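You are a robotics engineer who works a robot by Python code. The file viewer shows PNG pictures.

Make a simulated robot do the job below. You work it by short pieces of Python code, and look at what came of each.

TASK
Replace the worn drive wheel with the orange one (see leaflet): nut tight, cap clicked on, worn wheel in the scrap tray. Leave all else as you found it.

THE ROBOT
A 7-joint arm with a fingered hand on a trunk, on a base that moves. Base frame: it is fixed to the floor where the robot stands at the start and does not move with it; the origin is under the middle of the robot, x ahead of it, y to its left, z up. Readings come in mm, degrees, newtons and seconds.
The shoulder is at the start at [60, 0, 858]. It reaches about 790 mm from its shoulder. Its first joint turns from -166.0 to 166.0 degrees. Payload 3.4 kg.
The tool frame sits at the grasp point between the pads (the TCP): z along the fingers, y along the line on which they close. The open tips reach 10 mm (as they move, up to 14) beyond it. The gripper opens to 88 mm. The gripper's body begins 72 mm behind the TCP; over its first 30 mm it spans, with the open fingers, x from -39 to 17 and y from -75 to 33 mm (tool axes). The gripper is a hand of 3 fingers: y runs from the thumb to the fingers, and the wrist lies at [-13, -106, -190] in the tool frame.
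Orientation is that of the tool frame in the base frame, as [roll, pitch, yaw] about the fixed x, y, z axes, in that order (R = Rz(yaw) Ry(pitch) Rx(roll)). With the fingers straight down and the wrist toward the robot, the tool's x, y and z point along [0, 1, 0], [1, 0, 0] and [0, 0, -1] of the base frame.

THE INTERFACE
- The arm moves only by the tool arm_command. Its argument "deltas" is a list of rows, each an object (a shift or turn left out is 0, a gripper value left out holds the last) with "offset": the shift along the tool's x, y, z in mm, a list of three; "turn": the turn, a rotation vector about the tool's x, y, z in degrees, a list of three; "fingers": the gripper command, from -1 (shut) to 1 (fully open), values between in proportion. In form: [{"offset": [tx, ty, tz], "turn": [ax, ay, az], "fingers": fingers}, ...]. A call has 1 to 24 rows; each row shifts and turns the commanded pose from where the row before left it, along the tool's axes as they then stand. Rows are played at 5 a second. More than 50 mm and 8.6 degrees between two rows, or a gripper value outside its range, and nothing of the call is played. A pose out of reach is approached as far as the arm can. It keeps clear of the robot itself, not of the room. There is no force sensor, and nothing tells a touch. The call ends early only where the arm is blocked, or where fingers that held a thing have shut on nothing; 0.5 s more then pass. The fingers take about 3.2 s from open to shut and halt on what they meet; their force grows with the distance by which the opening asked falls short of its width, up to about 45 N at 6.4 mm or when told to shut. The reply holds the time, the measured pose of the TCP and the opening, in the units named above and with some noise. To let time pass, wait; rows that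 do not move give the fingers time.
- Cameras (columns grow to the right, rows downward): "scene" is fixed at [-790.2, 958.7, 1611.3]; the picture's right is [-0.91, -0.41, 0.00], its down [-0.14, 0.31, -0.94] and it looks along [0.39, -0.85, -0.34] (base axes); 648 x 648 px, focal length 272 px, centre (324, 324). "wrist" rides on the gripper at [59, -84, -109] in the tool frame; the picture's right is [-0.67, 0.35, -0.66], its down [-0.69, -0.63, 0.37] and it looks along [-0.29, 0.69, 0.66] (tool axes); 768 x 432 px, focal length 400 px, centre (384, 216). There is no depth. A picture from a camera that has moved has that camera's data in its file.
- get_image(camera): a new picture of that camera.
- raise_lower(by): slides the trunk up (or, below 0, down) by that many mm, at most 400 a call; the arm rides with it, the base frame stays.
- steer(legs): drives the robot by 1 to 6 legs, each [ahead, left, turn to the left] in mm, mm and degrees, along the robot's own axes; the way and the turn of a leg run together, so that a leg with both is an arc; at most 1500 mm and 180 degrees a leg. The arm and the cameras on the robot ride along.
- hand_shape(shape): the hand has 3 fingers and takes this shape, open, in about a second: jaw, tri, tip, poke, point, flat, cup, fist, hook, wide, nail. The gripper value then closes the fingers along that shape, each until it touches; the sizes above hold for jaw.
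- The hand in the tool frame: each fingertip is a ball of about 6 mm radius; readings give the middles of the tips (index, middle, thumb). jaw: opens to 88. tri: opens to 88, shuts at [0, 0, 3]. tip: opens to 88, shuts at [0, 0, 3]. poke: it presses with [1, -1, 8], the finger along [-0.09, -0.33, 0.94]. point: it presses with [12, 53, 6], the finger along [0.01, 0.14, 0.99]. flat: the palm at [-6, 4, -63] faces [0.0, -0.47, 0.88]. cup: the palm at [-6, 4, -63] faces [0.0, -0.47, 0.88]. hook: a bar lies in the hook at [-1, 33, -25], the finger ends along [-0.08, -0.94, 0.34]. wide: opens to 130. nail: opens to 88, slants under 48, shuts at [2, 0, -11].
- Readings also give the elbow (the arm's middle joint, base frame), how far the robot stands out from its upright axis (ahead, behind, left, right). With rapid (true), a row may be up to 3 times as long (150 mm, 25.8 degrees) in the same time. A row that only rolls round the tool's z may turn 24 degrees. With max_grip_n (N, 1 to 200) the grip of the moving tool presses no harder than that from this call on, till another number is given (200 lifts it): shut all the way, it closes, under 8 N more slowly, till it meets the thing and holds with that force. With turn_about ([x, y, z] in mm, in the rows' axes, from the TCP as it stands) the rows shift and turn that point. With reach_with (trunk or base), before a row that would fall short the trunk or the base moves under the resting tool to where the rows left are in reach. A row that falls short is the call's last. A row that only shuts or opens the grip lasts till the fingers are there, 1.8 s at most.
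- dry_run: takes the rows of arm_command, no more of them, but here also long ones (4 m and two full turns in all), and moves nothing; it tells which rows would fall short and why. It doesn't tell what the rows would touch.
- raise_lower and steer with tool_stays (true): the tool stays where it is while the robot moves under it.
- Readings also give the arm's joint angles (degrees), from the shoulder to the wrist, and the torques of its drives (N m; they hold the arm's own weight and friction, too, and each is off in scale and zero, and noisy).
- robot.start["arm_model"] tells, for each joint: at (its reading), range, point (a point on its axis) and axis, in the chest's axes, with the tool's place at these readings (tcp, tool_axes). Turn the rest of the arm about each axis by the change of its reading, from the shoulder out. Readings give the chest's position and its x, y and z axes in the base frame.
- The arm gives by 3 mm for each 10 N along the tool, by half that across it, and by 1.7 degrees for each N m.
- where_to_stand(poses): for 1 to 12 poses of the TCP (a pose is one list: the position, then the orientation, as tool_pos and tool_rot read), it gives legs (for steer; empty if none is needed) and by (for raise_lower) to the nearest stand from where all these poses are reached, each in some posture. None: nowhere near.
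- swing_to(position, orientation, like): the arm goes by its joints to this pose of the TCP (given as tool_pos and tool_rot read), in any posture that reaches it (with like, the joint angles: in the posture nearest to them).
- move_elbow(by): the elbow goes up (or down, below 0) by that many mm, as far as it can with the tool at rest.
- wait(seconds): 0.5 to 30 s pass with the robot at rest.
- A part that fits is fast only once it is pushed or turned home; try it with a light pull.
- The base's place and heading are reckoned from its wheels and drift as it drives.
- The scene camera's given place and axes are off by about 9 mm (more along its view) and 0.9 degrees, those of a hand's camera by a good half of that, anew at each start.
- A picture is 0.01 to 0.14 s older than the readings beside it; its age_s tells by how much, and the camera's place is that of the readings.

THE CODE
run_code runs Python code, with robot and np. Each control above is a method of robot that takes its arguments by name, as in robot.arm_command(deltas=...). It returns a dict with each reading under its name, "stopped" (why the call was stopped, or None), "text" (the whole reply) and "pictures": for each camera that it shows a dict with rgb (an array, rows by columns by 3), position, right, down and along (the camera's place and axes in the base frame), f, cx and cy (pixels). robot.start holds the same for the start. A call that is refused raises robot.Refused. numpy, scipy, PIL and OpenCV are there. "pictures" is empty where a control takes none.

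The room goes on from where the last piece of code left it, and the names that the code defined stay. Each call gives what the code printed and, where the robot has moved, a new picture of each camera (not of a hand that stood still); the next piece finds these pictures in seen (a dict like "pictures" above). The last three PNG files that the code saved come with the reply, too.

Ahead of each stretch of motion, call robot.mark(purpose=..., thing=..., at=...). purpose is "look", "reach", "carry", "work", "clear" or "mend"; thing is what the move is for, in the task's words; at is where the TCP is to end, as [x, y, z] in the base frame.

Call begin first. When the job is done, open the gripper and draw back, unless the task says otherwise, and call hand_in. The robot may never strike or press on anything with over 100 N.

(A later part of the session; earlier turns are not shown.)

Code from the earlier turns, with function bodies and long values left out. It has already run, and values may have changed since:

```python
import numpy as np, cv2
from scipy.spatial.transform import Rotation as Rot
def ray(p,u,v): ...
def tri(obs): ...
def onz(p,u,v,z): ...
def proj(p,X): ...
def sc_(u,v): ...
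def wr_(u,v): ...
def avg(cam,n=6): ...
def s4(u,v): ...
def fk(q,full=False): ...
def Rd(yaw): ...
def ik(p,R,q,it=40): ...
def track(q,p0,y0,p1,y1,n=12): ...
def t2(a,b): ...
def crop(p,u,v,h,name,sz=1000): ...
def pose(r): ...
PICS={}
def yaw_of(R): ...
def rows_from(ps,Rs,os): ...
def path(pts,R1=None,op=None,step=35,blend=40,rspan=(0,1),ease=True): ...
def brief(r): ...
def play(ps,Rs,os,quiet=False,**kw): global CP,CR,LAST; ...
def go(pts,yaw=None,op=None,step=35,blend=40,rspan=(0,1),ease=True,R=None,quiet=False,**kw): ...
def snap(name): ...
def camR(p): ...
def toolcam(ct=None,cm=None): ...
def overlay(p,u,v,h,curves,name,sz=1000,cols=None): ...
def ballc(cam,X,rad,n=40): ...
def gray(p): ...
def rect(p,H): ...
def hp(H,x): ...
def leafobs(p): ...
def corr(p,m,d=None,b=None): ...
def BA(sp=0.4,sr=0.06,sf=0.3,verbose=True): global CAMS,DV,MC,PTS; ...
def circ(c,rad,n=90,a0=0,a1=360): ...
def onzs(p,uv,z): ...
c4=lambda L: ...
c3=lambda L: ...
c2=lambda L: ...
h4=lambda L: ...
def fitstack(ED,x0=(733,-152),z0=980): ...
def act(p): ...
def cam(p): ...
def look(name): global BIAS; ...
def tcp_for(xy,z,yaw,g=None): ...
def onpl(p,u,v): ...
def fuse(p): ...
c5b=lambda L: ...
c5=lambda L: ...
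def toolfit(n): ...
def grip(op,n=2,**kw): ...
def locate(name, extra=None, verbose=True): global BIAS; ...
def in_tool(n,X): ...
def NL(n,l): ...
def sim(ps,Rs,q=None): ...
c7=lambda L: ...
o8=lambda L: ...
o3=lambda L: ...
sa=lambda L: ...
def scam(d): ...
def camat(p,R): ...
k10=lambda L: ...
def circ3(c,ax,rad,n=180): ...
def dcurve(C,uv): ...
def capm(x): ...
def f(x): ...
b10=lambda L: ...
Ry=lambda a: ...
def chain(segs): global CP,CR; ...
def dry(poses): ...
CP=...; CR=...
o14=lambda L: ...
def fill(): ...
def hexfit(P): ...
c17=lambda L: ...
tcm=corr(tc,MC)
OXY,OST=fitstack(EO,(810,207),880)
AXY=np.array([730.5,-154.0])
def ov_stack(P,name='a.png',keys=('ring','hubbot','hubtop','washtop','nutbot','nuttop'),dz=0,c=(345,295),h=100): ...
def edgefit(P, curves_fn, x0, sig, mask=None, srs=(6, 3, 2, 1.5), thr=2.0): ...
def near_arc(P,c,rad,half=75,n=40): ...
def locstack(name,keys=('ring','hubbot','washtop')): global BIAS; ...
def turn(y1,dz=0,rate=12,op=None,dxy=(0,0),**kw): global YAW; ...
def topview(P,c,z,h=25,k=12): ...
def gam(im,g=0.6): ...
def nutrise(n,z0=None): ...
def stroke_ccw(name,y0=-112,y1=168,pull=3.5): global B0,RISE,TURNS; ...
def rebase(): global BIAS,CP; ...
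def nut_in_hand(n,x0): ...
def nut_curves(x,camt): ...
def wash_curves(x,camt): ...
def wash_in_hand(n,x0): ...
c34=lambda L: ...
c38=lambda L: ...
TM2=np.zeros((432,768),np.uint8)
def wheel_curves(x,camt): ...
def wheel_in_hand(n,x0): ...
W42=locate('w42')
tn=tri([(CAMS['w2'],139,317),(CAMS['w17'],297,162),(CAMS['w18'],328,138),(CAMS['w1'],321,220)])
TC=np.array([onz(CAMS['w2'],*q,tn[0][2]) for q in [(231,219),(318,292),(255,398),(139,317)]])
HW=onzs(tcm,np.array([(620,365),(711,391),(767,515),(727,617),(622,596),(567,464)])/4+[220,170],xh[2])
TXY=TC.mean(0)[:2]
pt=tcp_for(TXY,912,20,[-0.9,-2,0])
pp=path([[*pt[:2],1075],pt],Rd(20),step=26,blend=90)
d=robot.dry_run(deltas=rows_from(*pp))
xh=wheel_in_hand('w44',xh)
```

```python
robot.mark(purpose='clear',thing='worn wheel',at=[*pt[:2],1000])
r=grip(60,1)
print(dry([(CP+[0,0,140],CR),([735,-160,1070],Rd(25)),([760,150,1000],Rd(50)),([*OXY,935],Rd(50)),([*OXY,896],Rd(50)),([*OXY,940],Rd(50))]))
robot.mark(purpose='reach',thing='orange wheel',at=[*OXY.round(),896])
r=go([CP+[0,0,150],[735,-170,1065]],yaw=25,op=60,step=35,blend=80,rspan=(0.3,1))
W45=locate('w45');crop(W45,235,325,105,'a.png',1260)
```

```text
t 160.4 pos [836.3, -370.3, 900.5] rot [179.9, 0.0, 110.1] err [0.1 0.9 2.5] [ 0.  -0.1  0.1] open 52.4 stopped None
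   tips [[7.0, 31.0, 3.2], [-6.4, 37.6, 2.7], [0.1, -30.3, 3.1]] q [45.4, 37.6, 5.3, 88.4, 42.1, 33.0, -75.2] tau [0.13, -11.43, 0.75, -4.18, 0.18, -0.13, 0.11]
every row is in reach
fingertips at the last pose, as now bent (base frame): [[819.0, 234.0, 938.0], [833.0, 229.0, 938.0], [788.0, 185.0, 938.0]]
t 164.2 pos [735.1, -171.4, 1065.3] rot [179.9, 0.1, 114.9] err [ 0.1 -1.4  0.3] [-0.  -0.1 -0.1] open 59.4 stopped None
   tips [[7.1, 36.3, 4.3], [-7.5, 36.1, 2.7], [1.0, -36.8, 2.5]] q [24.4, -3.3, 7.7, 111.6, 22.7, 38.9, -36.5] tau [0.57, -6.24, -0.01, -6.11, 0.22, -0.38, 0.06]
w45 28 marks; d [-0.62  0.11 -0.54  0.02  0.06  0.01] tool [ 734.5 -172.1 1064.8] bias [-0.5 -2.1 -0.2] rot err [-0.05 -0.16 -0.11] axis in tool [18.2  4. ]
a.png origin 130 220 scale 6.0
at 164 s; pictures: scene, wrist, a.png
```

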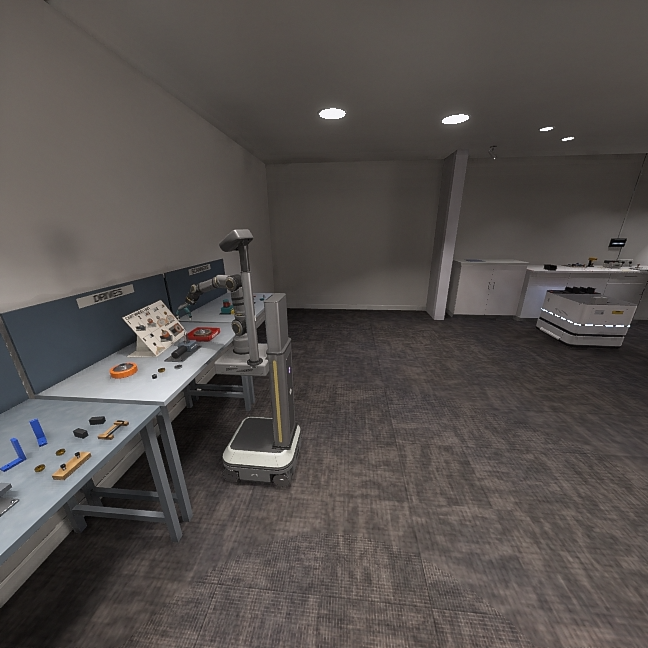

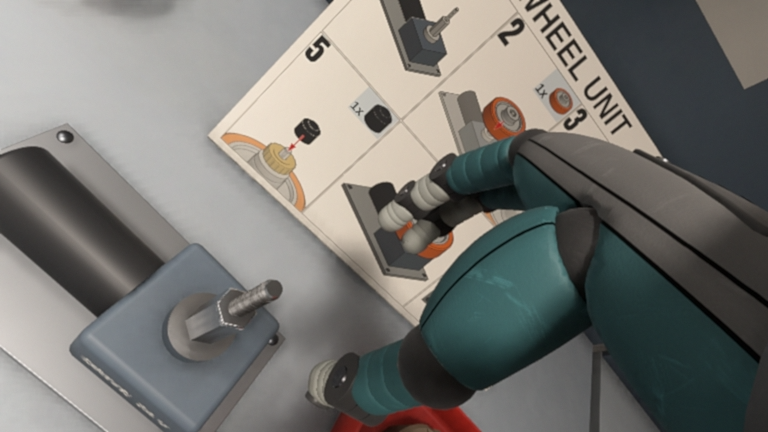

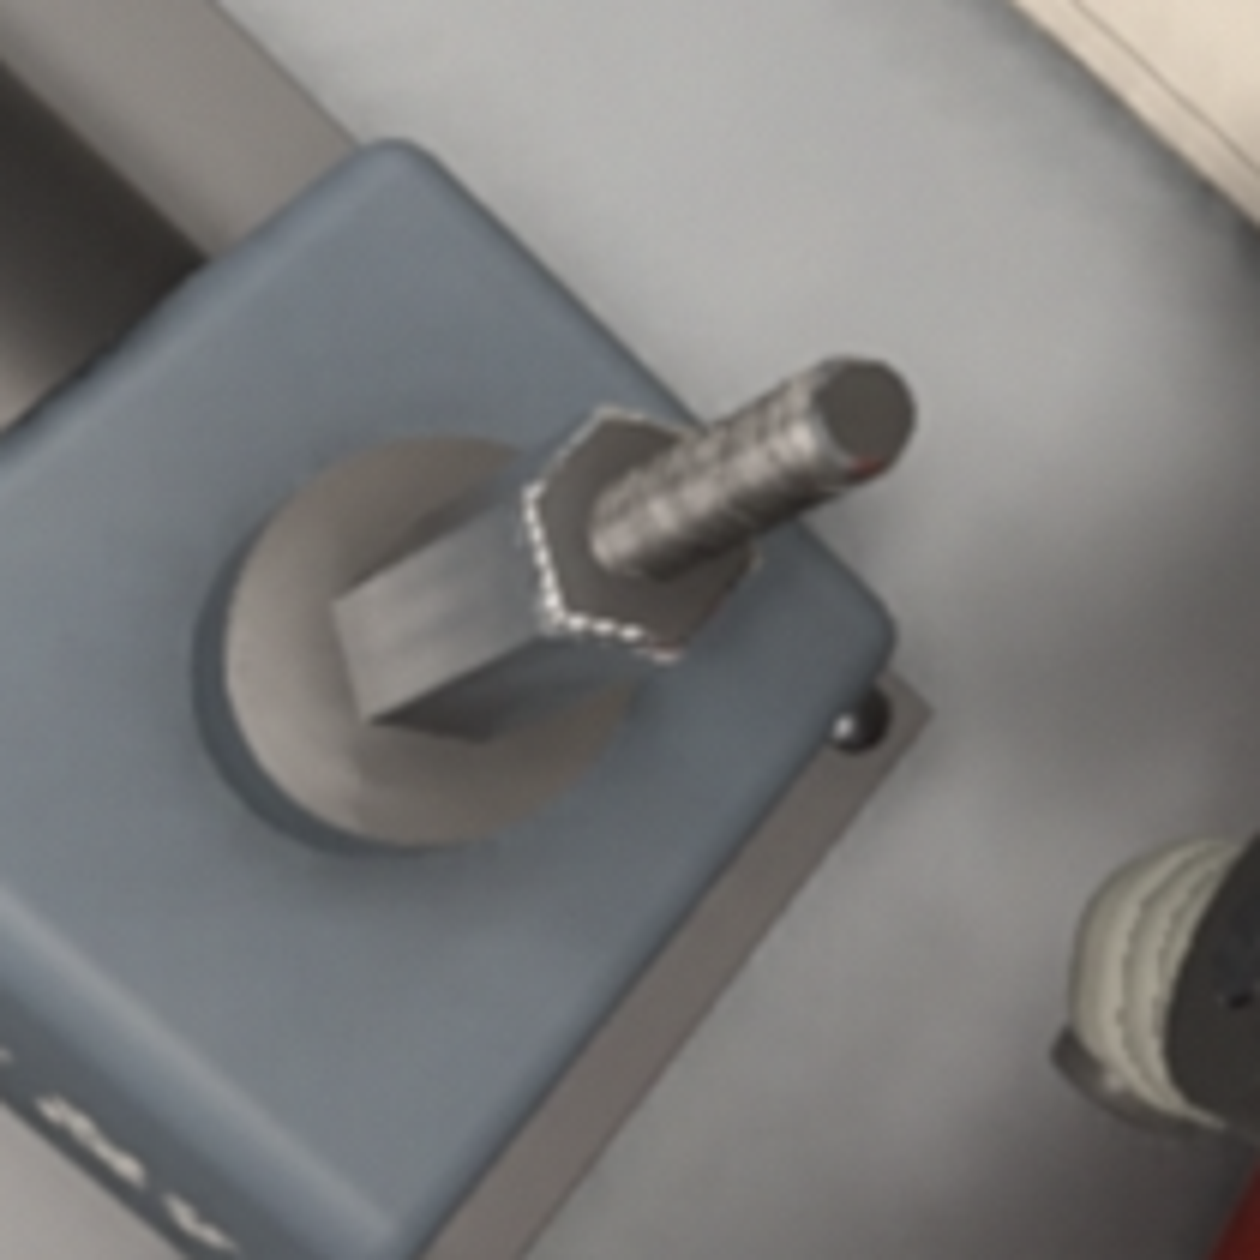

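```python
c45=lambda L:np.array(L)/6+[130,220]
for z in (966,968,970):
    Hh=onzs(W45,c45([(603,405),(520,497),(555,630),(680,660),(762,562)]),z)[:,:2]-AXY
    print(z,'hex corners',(np.degrees(np.arctan2(Hh[:,1],Hh[:,0]))%60).round(1),np.linalg.norm(Hh,axis=1).round(1))
for z in (918,920,922):
    Hh=onzs(W45,c45([(333,603),(370,720),(485,743)]),z)[:,:2]-AXY
    print(z,'hex foot',(np.degrees(np.arctan2(Hh[:,1],Hh[:,0]))%60).round(1),np.linalg.norm(Hh,axis=1).round(1))
print(onzs(W45,c45([(866,412)]),1009.5))
r=go([[735,60,1040],[*(OXY-[8,8]),960],[*OXY,925]],yaw=50,op=60,step=32,blend=80,rspan=(0,0.8));YAW=50
W46=locate('w46')
xo=wheel_in_hand('w46',np.r_[in_tool('w46',[*OXY,902.5]),0,0]);overlay(W46,320,300,130,wheel_curves(xo,tcm),'a.png',1300)
```

```text
966 hex corners [16.8 15.8 23.6 23.7 21. ] [11.6 10.3 10.6 11.7 12.1]
968 hex corners [21.4 19.3 21.8 19.2 17.9] [11.4 10.9 11.3 11.7 11.2]
970 hex corners [26.2 22.4 20.2 14.7 14.4] [11.1 11.5 12.1 11.8 10.5]
918 hex foot [14.7 25.1 27.3] [10.7 10.1 11.7]
920 hex foot [17.5 23.4 23.6] [11.1 10.7 11.7]
922 hex foot [20.1 21.9 19.9] [11.6 11.4 11.7]
[[ 730.2114456  -154.03500339 1009.5       ]]
t 168.6 pos [803.6, 208.0, 928.5] rot [-179.8, 0.1, 140.2] err [-2.9  0.8  3.5] [-0.2  0.1  0.2] open 59.4 stopped None
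   tips [[7.1, 36.3, 4.3], [-7.5, 36.1, 2.7], [1.0, -36.8, 2.5]] q [-15.9, 63.9, 16.0, 37.9, -9.4, 42.8, -8.6] tau [0.14, -15.75, 1.31, -5.72, 0.09, -0.37, 0.04]
w46 0 marks; d [0. 0. 0. 0. 0. 0.] tool [804.9 209.  928.3] bias [-1.6  1.8  3.3] rot err [-0.25  0.    0.27] axis in tool [-174.7 -326.7]
w46 hub top centre in tool [-1.79  1.08 25.37 -0.83  0.15] 192 0.05
a.png origin 190 170 scale 5.0
at 169 s; pictures: scene, wrist, a.png
```

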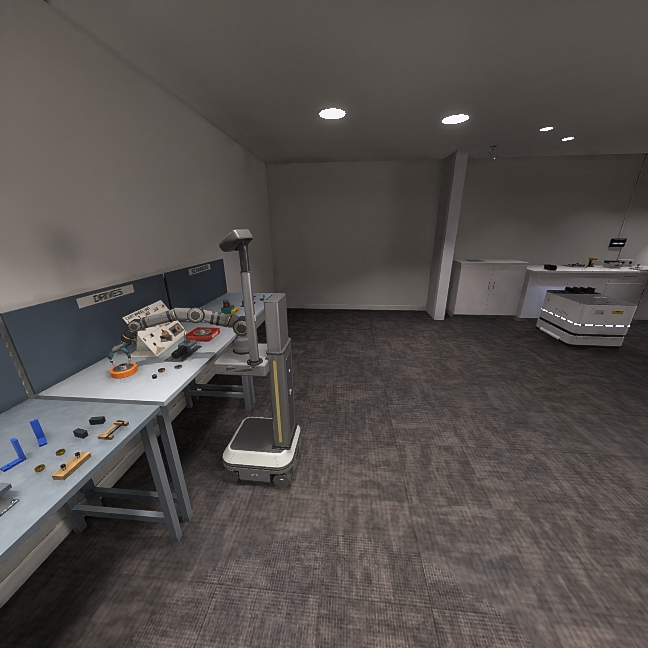

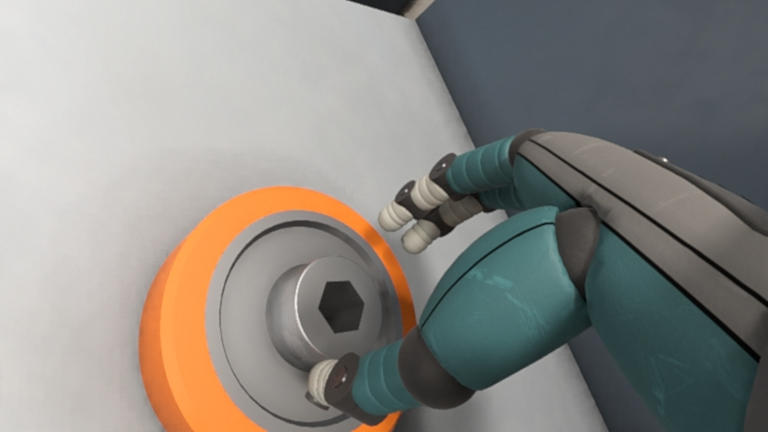

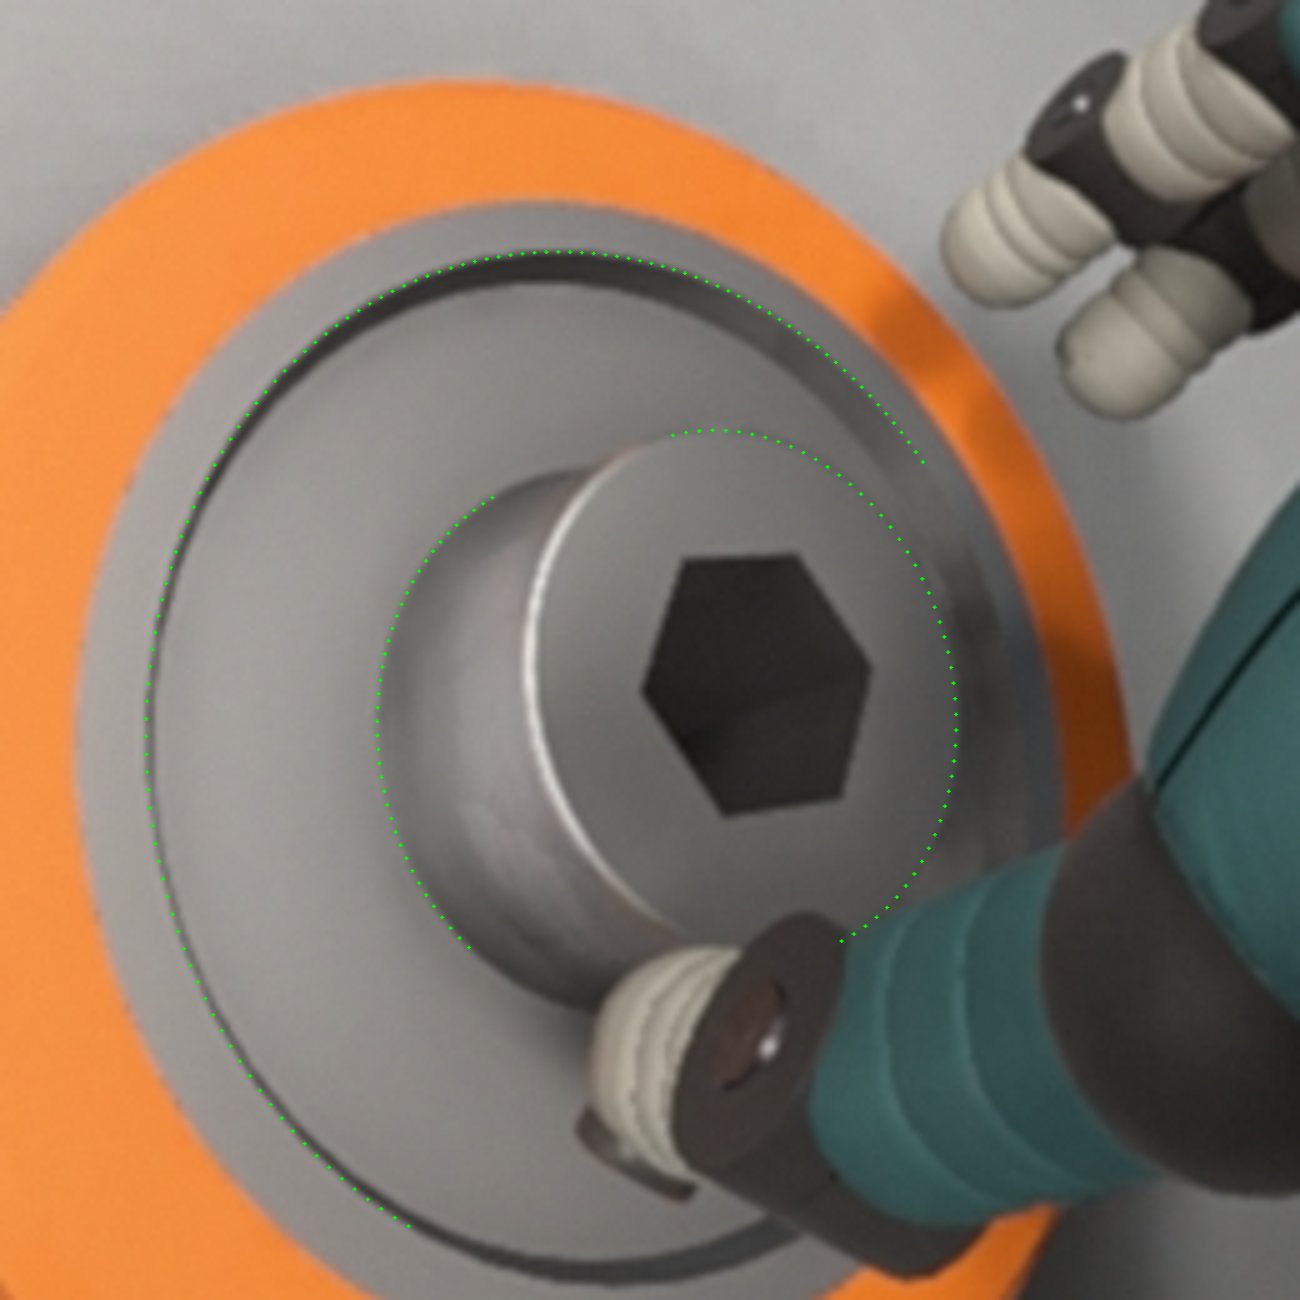

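```python
want=np.array([0,-1,-5.6])
r=go([CP+CR@(xo[:3]-want-[0,0,0.8])],step=9)
W47=locate('w47');xo=wheel_in_hand('w47',np.r_[want+[0,0,0.8],0,0]);xo=wheel_in_hand('w47',xo)
e=CR@(xo[:3]-want);print(e)
assert np.linalg.norm(e)<4
p1=CP+(e if np.linalg.norm(e)>0.7 else 0)
r=play([p1]*4,[CR]*4,[59,0,0,0],max_grip_n=24)
W48=locate('w48');xo=wheel_in_hand('w48',np.r_[want,0,0]);overlay(W48,350,300,130,wheel_curves(xo,tcm),'a.png',1040)
```

```text
t 170.1 pos [809.4, 207.4, 897.1] rot [-179.8, 0.1, 140.2] err [ 0.2 -0.2  2.3] [-0.2  0.1  0.2] open 59.4 stopped None
   tips [[7.1, 36.3, 4.3], [-7.5, 36.1, 2.7], [1.0, -36.8, 2.5]] q [-15.6, 67.1, 15.9, 37.8, -9.4, 39.9, -9.4] tau [0.4, -15.9, 1.28, -6.09, 0.05, -0.51, 0.07]
w47 0 marks; d [0. 0. 0. 0. 0. 0.] tool [809.6 207.7 897.2] bias [0.4 0.  2.4] rot err [-0.24  0.    0.26] axis in tool [-170.3 -328.7]
w47 hub top centre in tool [ 2.42 -0.75 -5.18  1.78 -5.73] 132 0.34
w47 hub top centre in tool [ 2.59 -0.93 -5.7   2.93 -5.45] 139 0.4
[-1.93890241  1.71817157  0.09867544]
t 172.3 pos [805.9, 208.7, 894.9] rot [-179.8, 0.2, 140.3] err [-1.4 -0.6 -0. ] [-0.3 -0.   0.3] open 32.3 stopped None
   tips [[7.6, 23.2, 3.9], [-7.5, 24.1, 3.1], [0.3, -25.4, 3.2]] q [-15.7, 66.4, 15.8, 39.1, -9.4, 39.2, -9.0] tau [0.93, -16.03, 0.91, -5.64, -0.05, -0.4, 0.1]
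w48 0 marks; d [0. 0. 0. 0. 0. 0.] tool [806.2 208.7 896.2] bias [-1.1 -0.6  1.3] rot err [-0.28 -0.03  0.32] axis in tool [-173.3 -327.5]
w48 hub top centre in tool [-1.14 -3.47 -9.16 -0.34  1.61] 104 0.25
a.png origin 220 170 scale 4.0
at 172 s; pictures: scene, wrist, a.png
```

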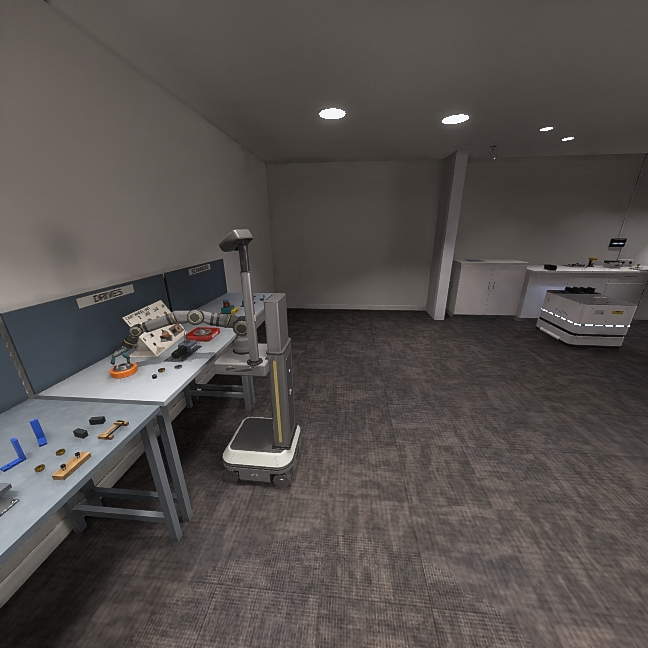

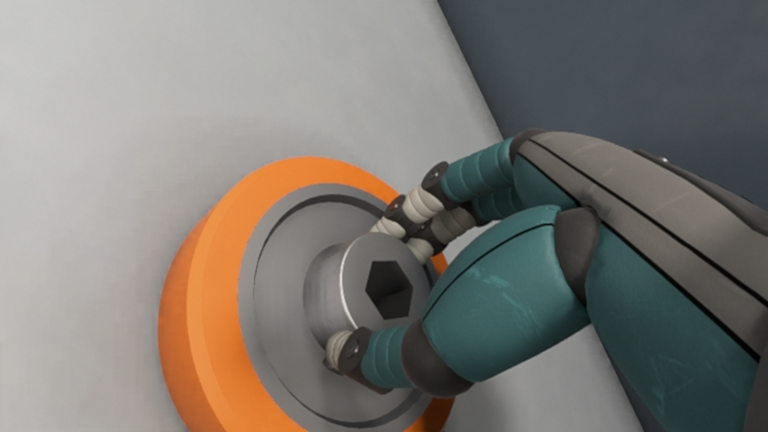

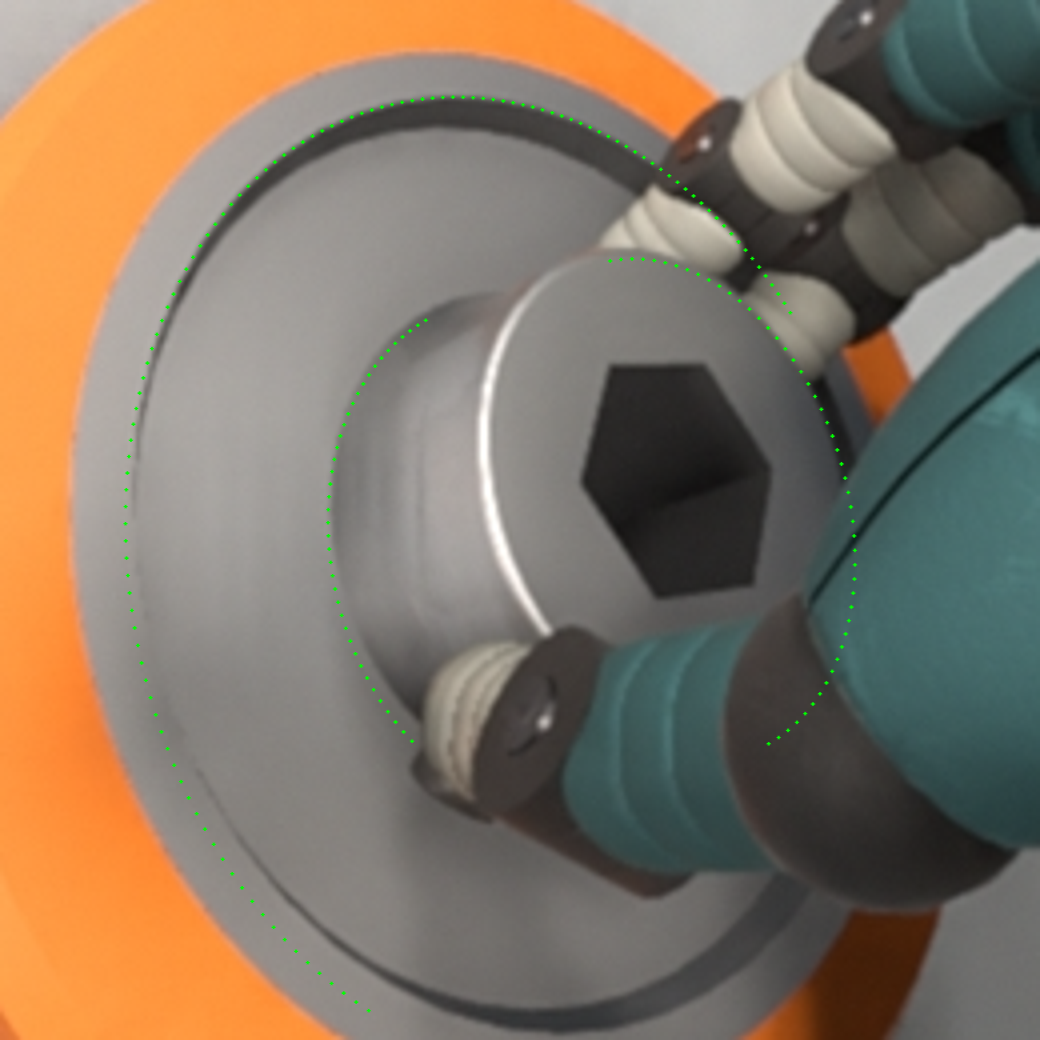

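```python
HO=onzs(tcm,np.array([(610,364),(706,364),(772,468),(753,585),(658,601),(580,480)])/4+[220,170],-6.5);hc,hr,ha=hexfit(HO);print(hc,hr,ha)
def owheel_curves(x,camt):
    ax=Rot.from_rotvec(np.radians([x[3],x[4],0])).as_matrix();c=np.array(x[:3])
    az=np.degrees(np.arctan2(camt['position'][1]-c[1],camt['position'][0]-c[0]))
    V=circ([0,0,0],11.8,7,x[5],x[5]+360);t=np.linspace(0.15,0.85,10)[:,None]
    Cs=[circ([0,0,16],43.9,50,az+70,az+150),circ([0,0,16],x[6],140,az-50,az+150),circ([0,0,19.9],23.9,30,az-20,az+75)]+[V[i]*(1-t)+V[i+1]*t for i in range(6)]
    return [proj(camt,C@ax.T+c) for C in Cs]
def owheel_in_hand(n,x0):
    x,k,e=edgefit(PICS[n],lambda x:owheel_curves(x,tcm),x0,np.array([2,2,2,3,3.,3,0.3]),TM2,srs=(4,3,2,1.5),thr=1.5);print(n,'hub top centre in tool',x.round(2),k,e);return x
xo=owheel_in_hand('w48',[*hc,-6.5,0,0,ha,48.8]);overlay(W48,350,300,130,owheel_curves(xo,tcm),'a.png',1040)
# worn wheel: corners at 30.3 deg in tool at yaw 20 -> world azimuth = yaw+90-a
print('worn world',(20+90-30.3)%60,'orange world',(50.3+90-xo[5])%60)
```

```text
[-1.2 -0.3] [11.9 11.9 11.8 11.9 12.1 11.9] 16.9
w48 hub top centre in tool [-1.01 -0.51 -6.75 -0.14 -0.16 16.72 48.81] 238 0.03
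a.png origin 220 170 scale 4.0
worn world 19.700000000000003 orange world 3.584445211924205
at 172 s; pictures: a.png
```

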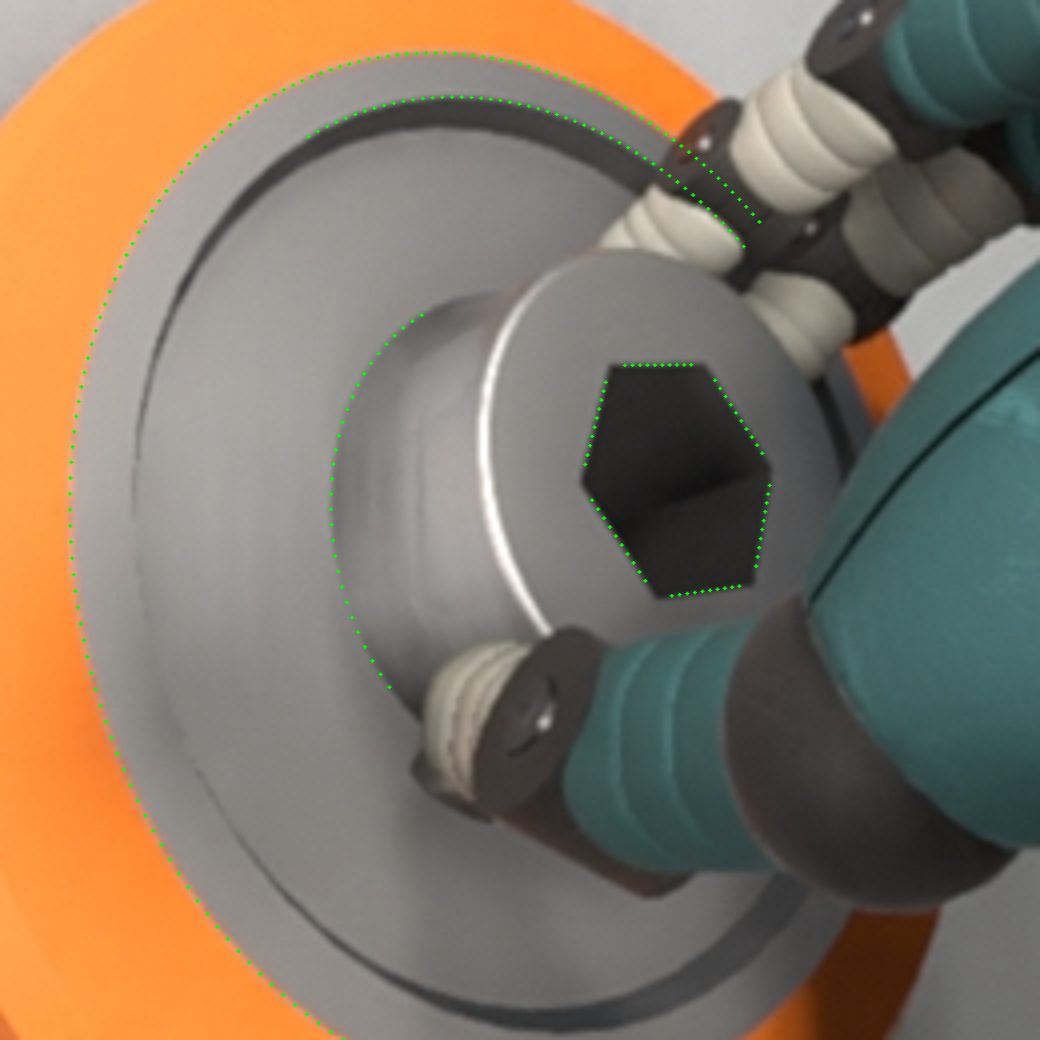

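```python
YW=6.5;BIAS=np.zeros(3)
ph=tcp_for(AXY,1066,YW,[xo[0],xo[1],0])
pp=path([CP+[0,0,50],[735,90,1060],[ph[0],ph[1],1100],ph],Rd(YW),step=26,blend=50,rspan=(0.1,0.9))
print(np.array(pp[0]).round())
d=robot.dry_run(deltas=rows_from(*pp));print(len(pp[0]),d['text'])
if 'every row' in d['text']:
    robot.mark(purpose='carry',thing='orange wheel',at=[*AXY,966])
    r=play(*pp);YAW=YW
    W49=locate('w49');xo=owheel_in_hand('w49',xo);overlay(W49,350,300,130,owheel_curves(xo,tcm),'a.png',1040)
```

```text
[[ 807.  209.  904.]
 [ 807.  209.  921.]
 [ 804.  204.  945.]
 [ 796.  191.  963.]
 [ 786.  174.  979.]
 [ 776.  158.  994.]
 [ 766.  142. 1010.]
 [ 756.  125. 1026.]
 [ 747.  108. 1041.]
 [ 740.   88. 1053.]
 [ 736.   65. 1062.]
 [ 734.   41. 1068.]
 [ 734.   17. 1072.]
 [ 733.   -7. 1076.]
 [ 733.  -32. 1080.]
 [ 733.  -56. 1084.]
 [ 732.  -80. 1088.]
 [ 732. -105. 1092.]
 [ 731. -129. 1096.]
 [ 731. -151. 1092.]
 [ 731. -153. 1075.]
 [ 731. -153. 1066.]]
22 every row is in reach
fingertips at the last pose, as now bent (base frame): [[752.0, -143.0, 1062.0], [755.0, -159.0, 1063.0], [706.0, -156.0, 1063.0]]
t 177.2 pos [732.3, -155.2, 1067.7] rot [180.0, 0.0, 96.5] err [ 1.4 -2.3  1.7] [-0. -0.  0.] open 31.2 stopped None
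   tips [[8.5, 23.2, 3.8], [-7.8, 23.1, 2.7], [0.1, -24.5, 2.2]] q [3.5, -5.6, -3.7, 113.3, -5.5, 35.4, 8.3] tau [0.47, -9.96, 0.36, -8.81, -0.08, -1.21, 0.18]
w49 25 marks; d [-0.17 -0.09 -0.34  0.03  0.04 -0.04] tool [ 732.7 -155.1 1067.4] bias [ 1.8 -2.2  1.4] rot err [-0.06  0.04 -0.09] axis in tool [ 1.4 -2. ]
w49 hub top centre in tool [-1.07 -0.78 -6.37 -0.36  0.36 16.87 48.81] 236 0.24
a.png origin 220 170 scale 4.0
at 177 s; pictures: scene, wrist, a.png
```

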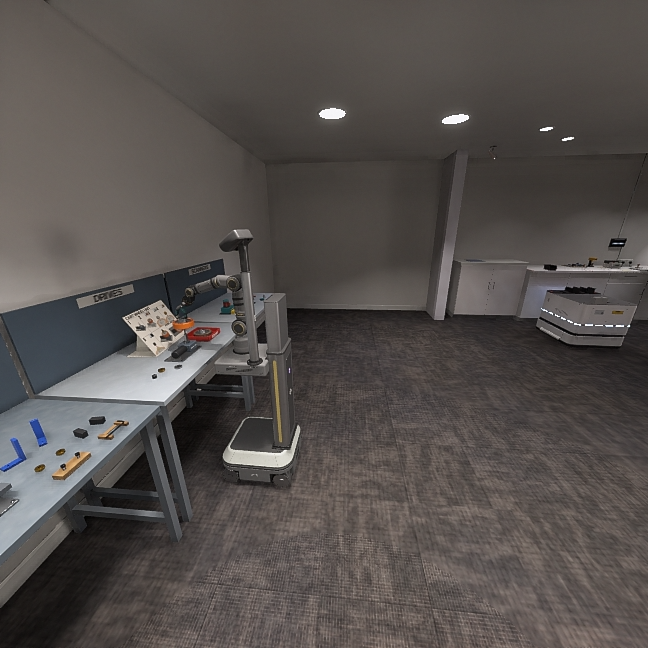

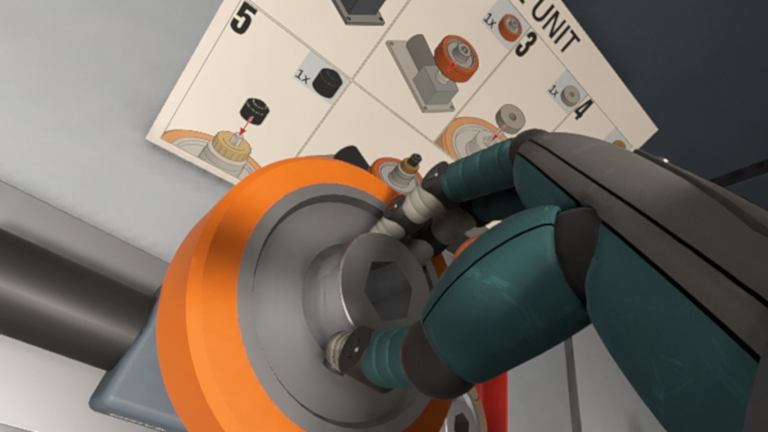

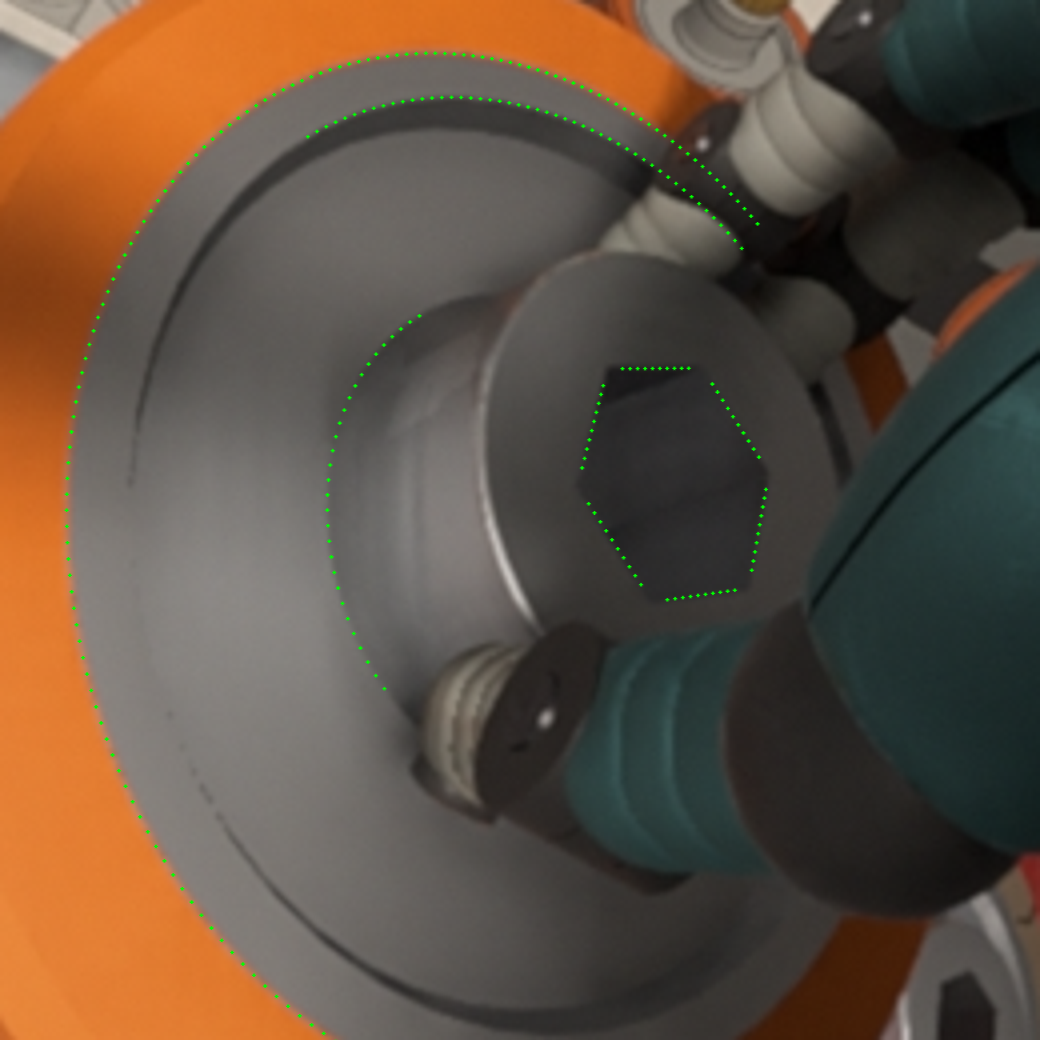

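```python
def bore_bottom(x,L):return np.array(x[:3])+Rot.from_rotvec(np.radians([x[3],x[4],0])).as_matrix()@[0,0,L]
def err_xy(n,g):
    a,R=toolfit(n);w=a+R@g;print('  part at',w.round(2),'off',(w[:2]-AXY).round(2));return np.r_[AXY-w[:2],0]
e=err_xy('w49',bore_bottom(xo,51.3))
r=go([CP+e*0.8+[0,0,-7],CP+e*0.8+[0,0,-49]],step=8,blend=4)
W50=locate('w50');xo=owheel_in_hand('w50',xo);e=err_xy('w50',bore_bottom(xo,51.3))
```

```text
part at [ 732.27 -155.97 1022.46] off [ 1.77 -1.97]
t 179.3 pos [727.6, -152.1, 1017.9] rot [180.0, 0.0, 96.5] err [-1.9 -0.7  0.9] [-0. -0.  0.] open 31.2 stopped None
   tips [[8.5, 23.2, 3.8], [-7.8, 23.1, 2.7], [0.1, -24.5, 2.2]] q [3.6, -3.2, -3.1, 120.2, -7.5, 26.4, 11.0] tau [0.49, -10.04, 0.28, -8.56, -0.03, -1.24, 0.16]
w50 22 marks; d [ 0.36 -0.78  0.31 -0.01 -0.01 -0.04] tool [ 728.8 -152.9 1019.2] bias [-0.6 -1.6  2.2] rot err [ 0.01 -0.03 -0.05] axis in tool [-1.2  1.5]
w50 hub top centre in tool [-1.06 -0.75 -6.32 -0.4   0.24 17.45 48.81] 237 0.24
  part at [ 728.58 -153.81  974.18] off [-1.92  0.19]
at 179 s; pictures: scene, wrist
```

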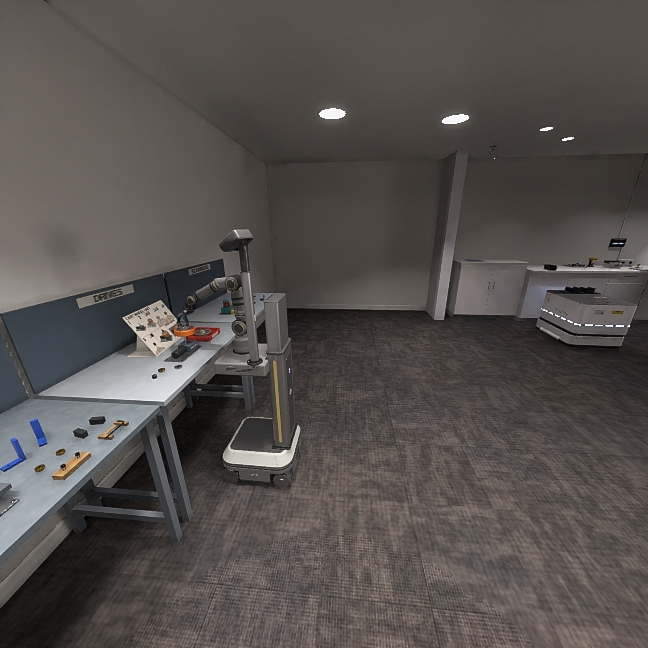

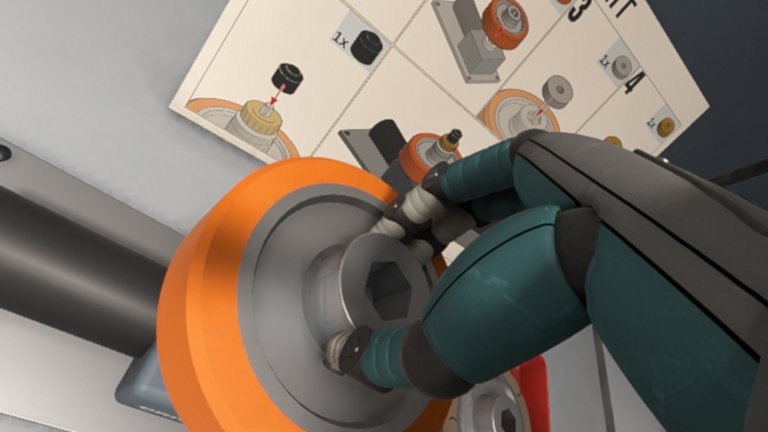

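```python
r=go([CP+e+[0,0,-4]],yaw=6.9,step=2.5,ease=False)
W51=locate('w51');xo=owheel_in_hand('w51',xo);e=err_xy('w51',bore_bottom(xo,51.3))
```

```text
t 180.3 pos [731.7, -152.0, 1013.6] rot [180.0, 0.0, 96.9] err [ 0.3 -0.4  0.6] [-0. -0. -0.] open 30.7 stopped None
   tips [[7.2, 23.6, 4.3], [-7.4, 23.4, 4.6], [-1.1, -25.3, 1.1]] q [3.6, -2.2, -3.4, 119.9, -6.6, 25.5, 9.5] tau [0.59, -9.7, 0.2, -8.36, 0.03, -1.21, 0.09]
w51 21 marks; d [-0.28 -0.67  0.28 -0.03 -0.01 -0.01] tool [ 731.9 -152.5 1014.2] bias [ 0.5 -0.9  1.2] rot err [-0.05 -0.01  0.  ] axis in tool [-1.3 -1.6]
w51 hub top centre in tool [-1.15 -0.58 -6.18 -0.17  1.   15.25 48.82] 237 0.23
  part at [ 731.54 -152.82  969.08] off [1.04 1.18]
at 180 s; pictures: scene, wrist
```

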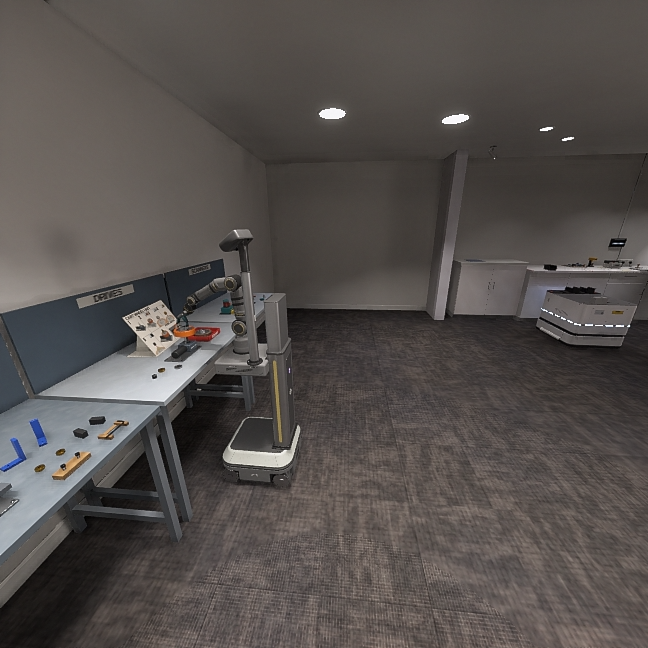

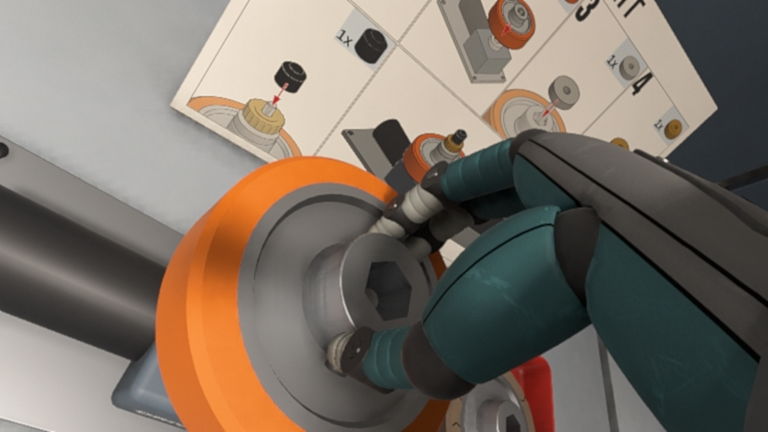

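```python
P=dict(W51);P['rgb']=gam(W51['rgb'],0.55)
overlay(P,385,288,50,owheel_curves(xo,tcm)[3:]+[proj(W51,circ([*AXY,1009.5],4,30))],'a.png',1000)
```

```text
a.png origin 335 238 scale 10.0
at 180 s; pictures: a.png
```

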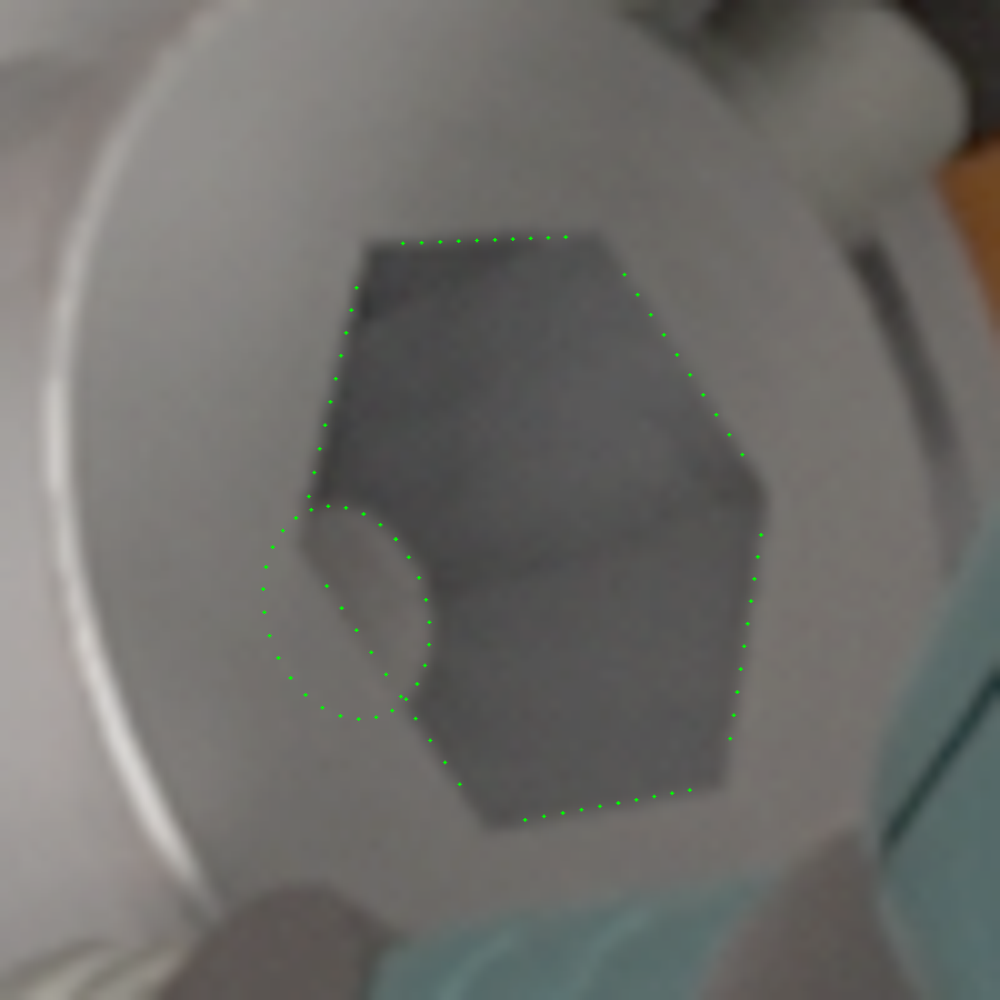

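```python
robot.mark(purpose='work',thing='orange wheel',at=[*AXY,966])
r=go([CP+[-0.6,-0.6,-1.5],CP+[-0.6,-0.6,-10]],step=3,blend=1)
W52=locate('w52');xo=owheel_in_hand('w52',xo);e=err_xy('w52',bore_bottom(xo,51.3));e2=err_xy('w52',bore_bottom(xo,0))
```

```text
t 181.7 pos [731.9, -153.4, 1004.5] rot [-179.9, 0.0, 96.9] err [ 1.1 -1.2  1.5] [-0.   0.1 -0. ] open 30.6 stopped None
   tips [[6.8, 23.4, 3.2], [-7.0, 22.8, 4.2], [0.8, -26.3, 3.2]] q [3.7, -1.2, -3.5, 120.9, -6.9, 23.7, 9.9] tau [0.16, -9.78, 0.44, -9.35, 0.15, -1.48, 0.17]
w52 19 marks; d [-0.76  0.32  0.03 -0.03 -0.01  0.01] tool [ 731.6 -153.4 1004.3] bias [ 0.8 -1.2  1.3] rot err [-0.1   0.08 -0.01] axis in tool [-0.5 -1.2]
w52 hub top centre in tool [-0.46 -0.88 -6.15  0.15  0.12 16.87 48.84] 240 0.24
  part at [ 730.58 -153.9   959.12] off [0.08 0.1 ]
  part at [ 730.79 -153.9  1010.42] off [0.29 0.1 ]
at 182 s; pictures: scene, wrist
```

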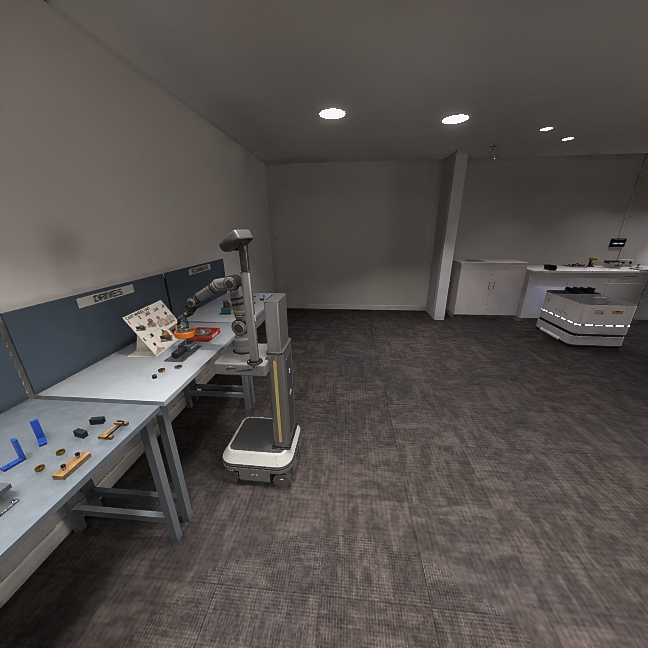

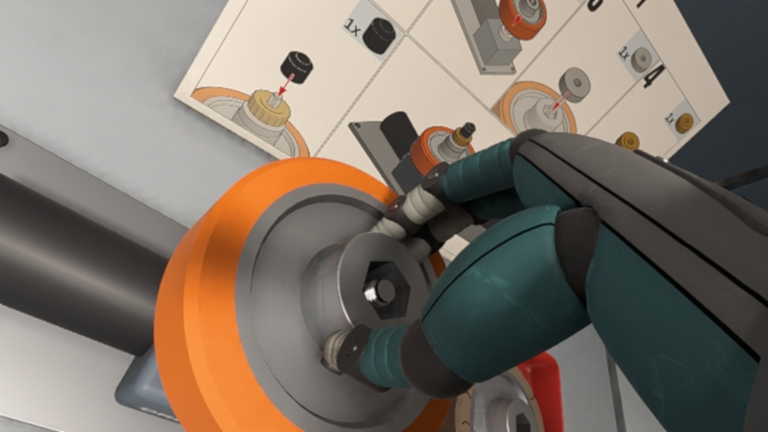

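```python
r=go([CP+[-0.2,0,-42.5]],step=6)
W53=locate('w53');xo=owheel_in_hand('w53',xo);e2=err_xy('w53',bore_bottom(xo,0))
ov_stack(W53,keys=('ring','hubbot','hubtop'),c=(360,290),h=120)
```

```text
t 183.9 pos [730.5, -152.7, 966.5] rot [179.9, 0.0, 97.0] err [-0.1 -0.5  6. ] [ 0.  -0.1  0.1] open 30.7 stopped None
   tips [[7.2, 22.8, 2.9], [-7.0, 22.8, 4.2], [0.8, -26.3, 3.2]] q [3.6, 2.7, -3.6, 124.3, -9.0, 16.2, 12.3] tau [-0.12, -6.59, 0.81, -5.45, 0.13, -0.54, 0.19]
w53 17 marks; d [ 0.48 -0.51 -0.29 -0.05  0.   -0.02] tool [ 731.4 -153.5  966.5] bias [ 0.8 -1.3  6. ] rot err [-0.06 -0.12  0.08] axis in tool [-0.4 -0.9]
w53 hub top centre in tool [-0.38 -0.85 -6.36  0.15 -0.09 17.84 48.86] 235 0.23
  part at [ 730.56 -153.94  972.82] off [0.06 0.06]
a.png origin 240 170 scale 5.0
at 184 s; pictures: scene, wrist, a.png
```

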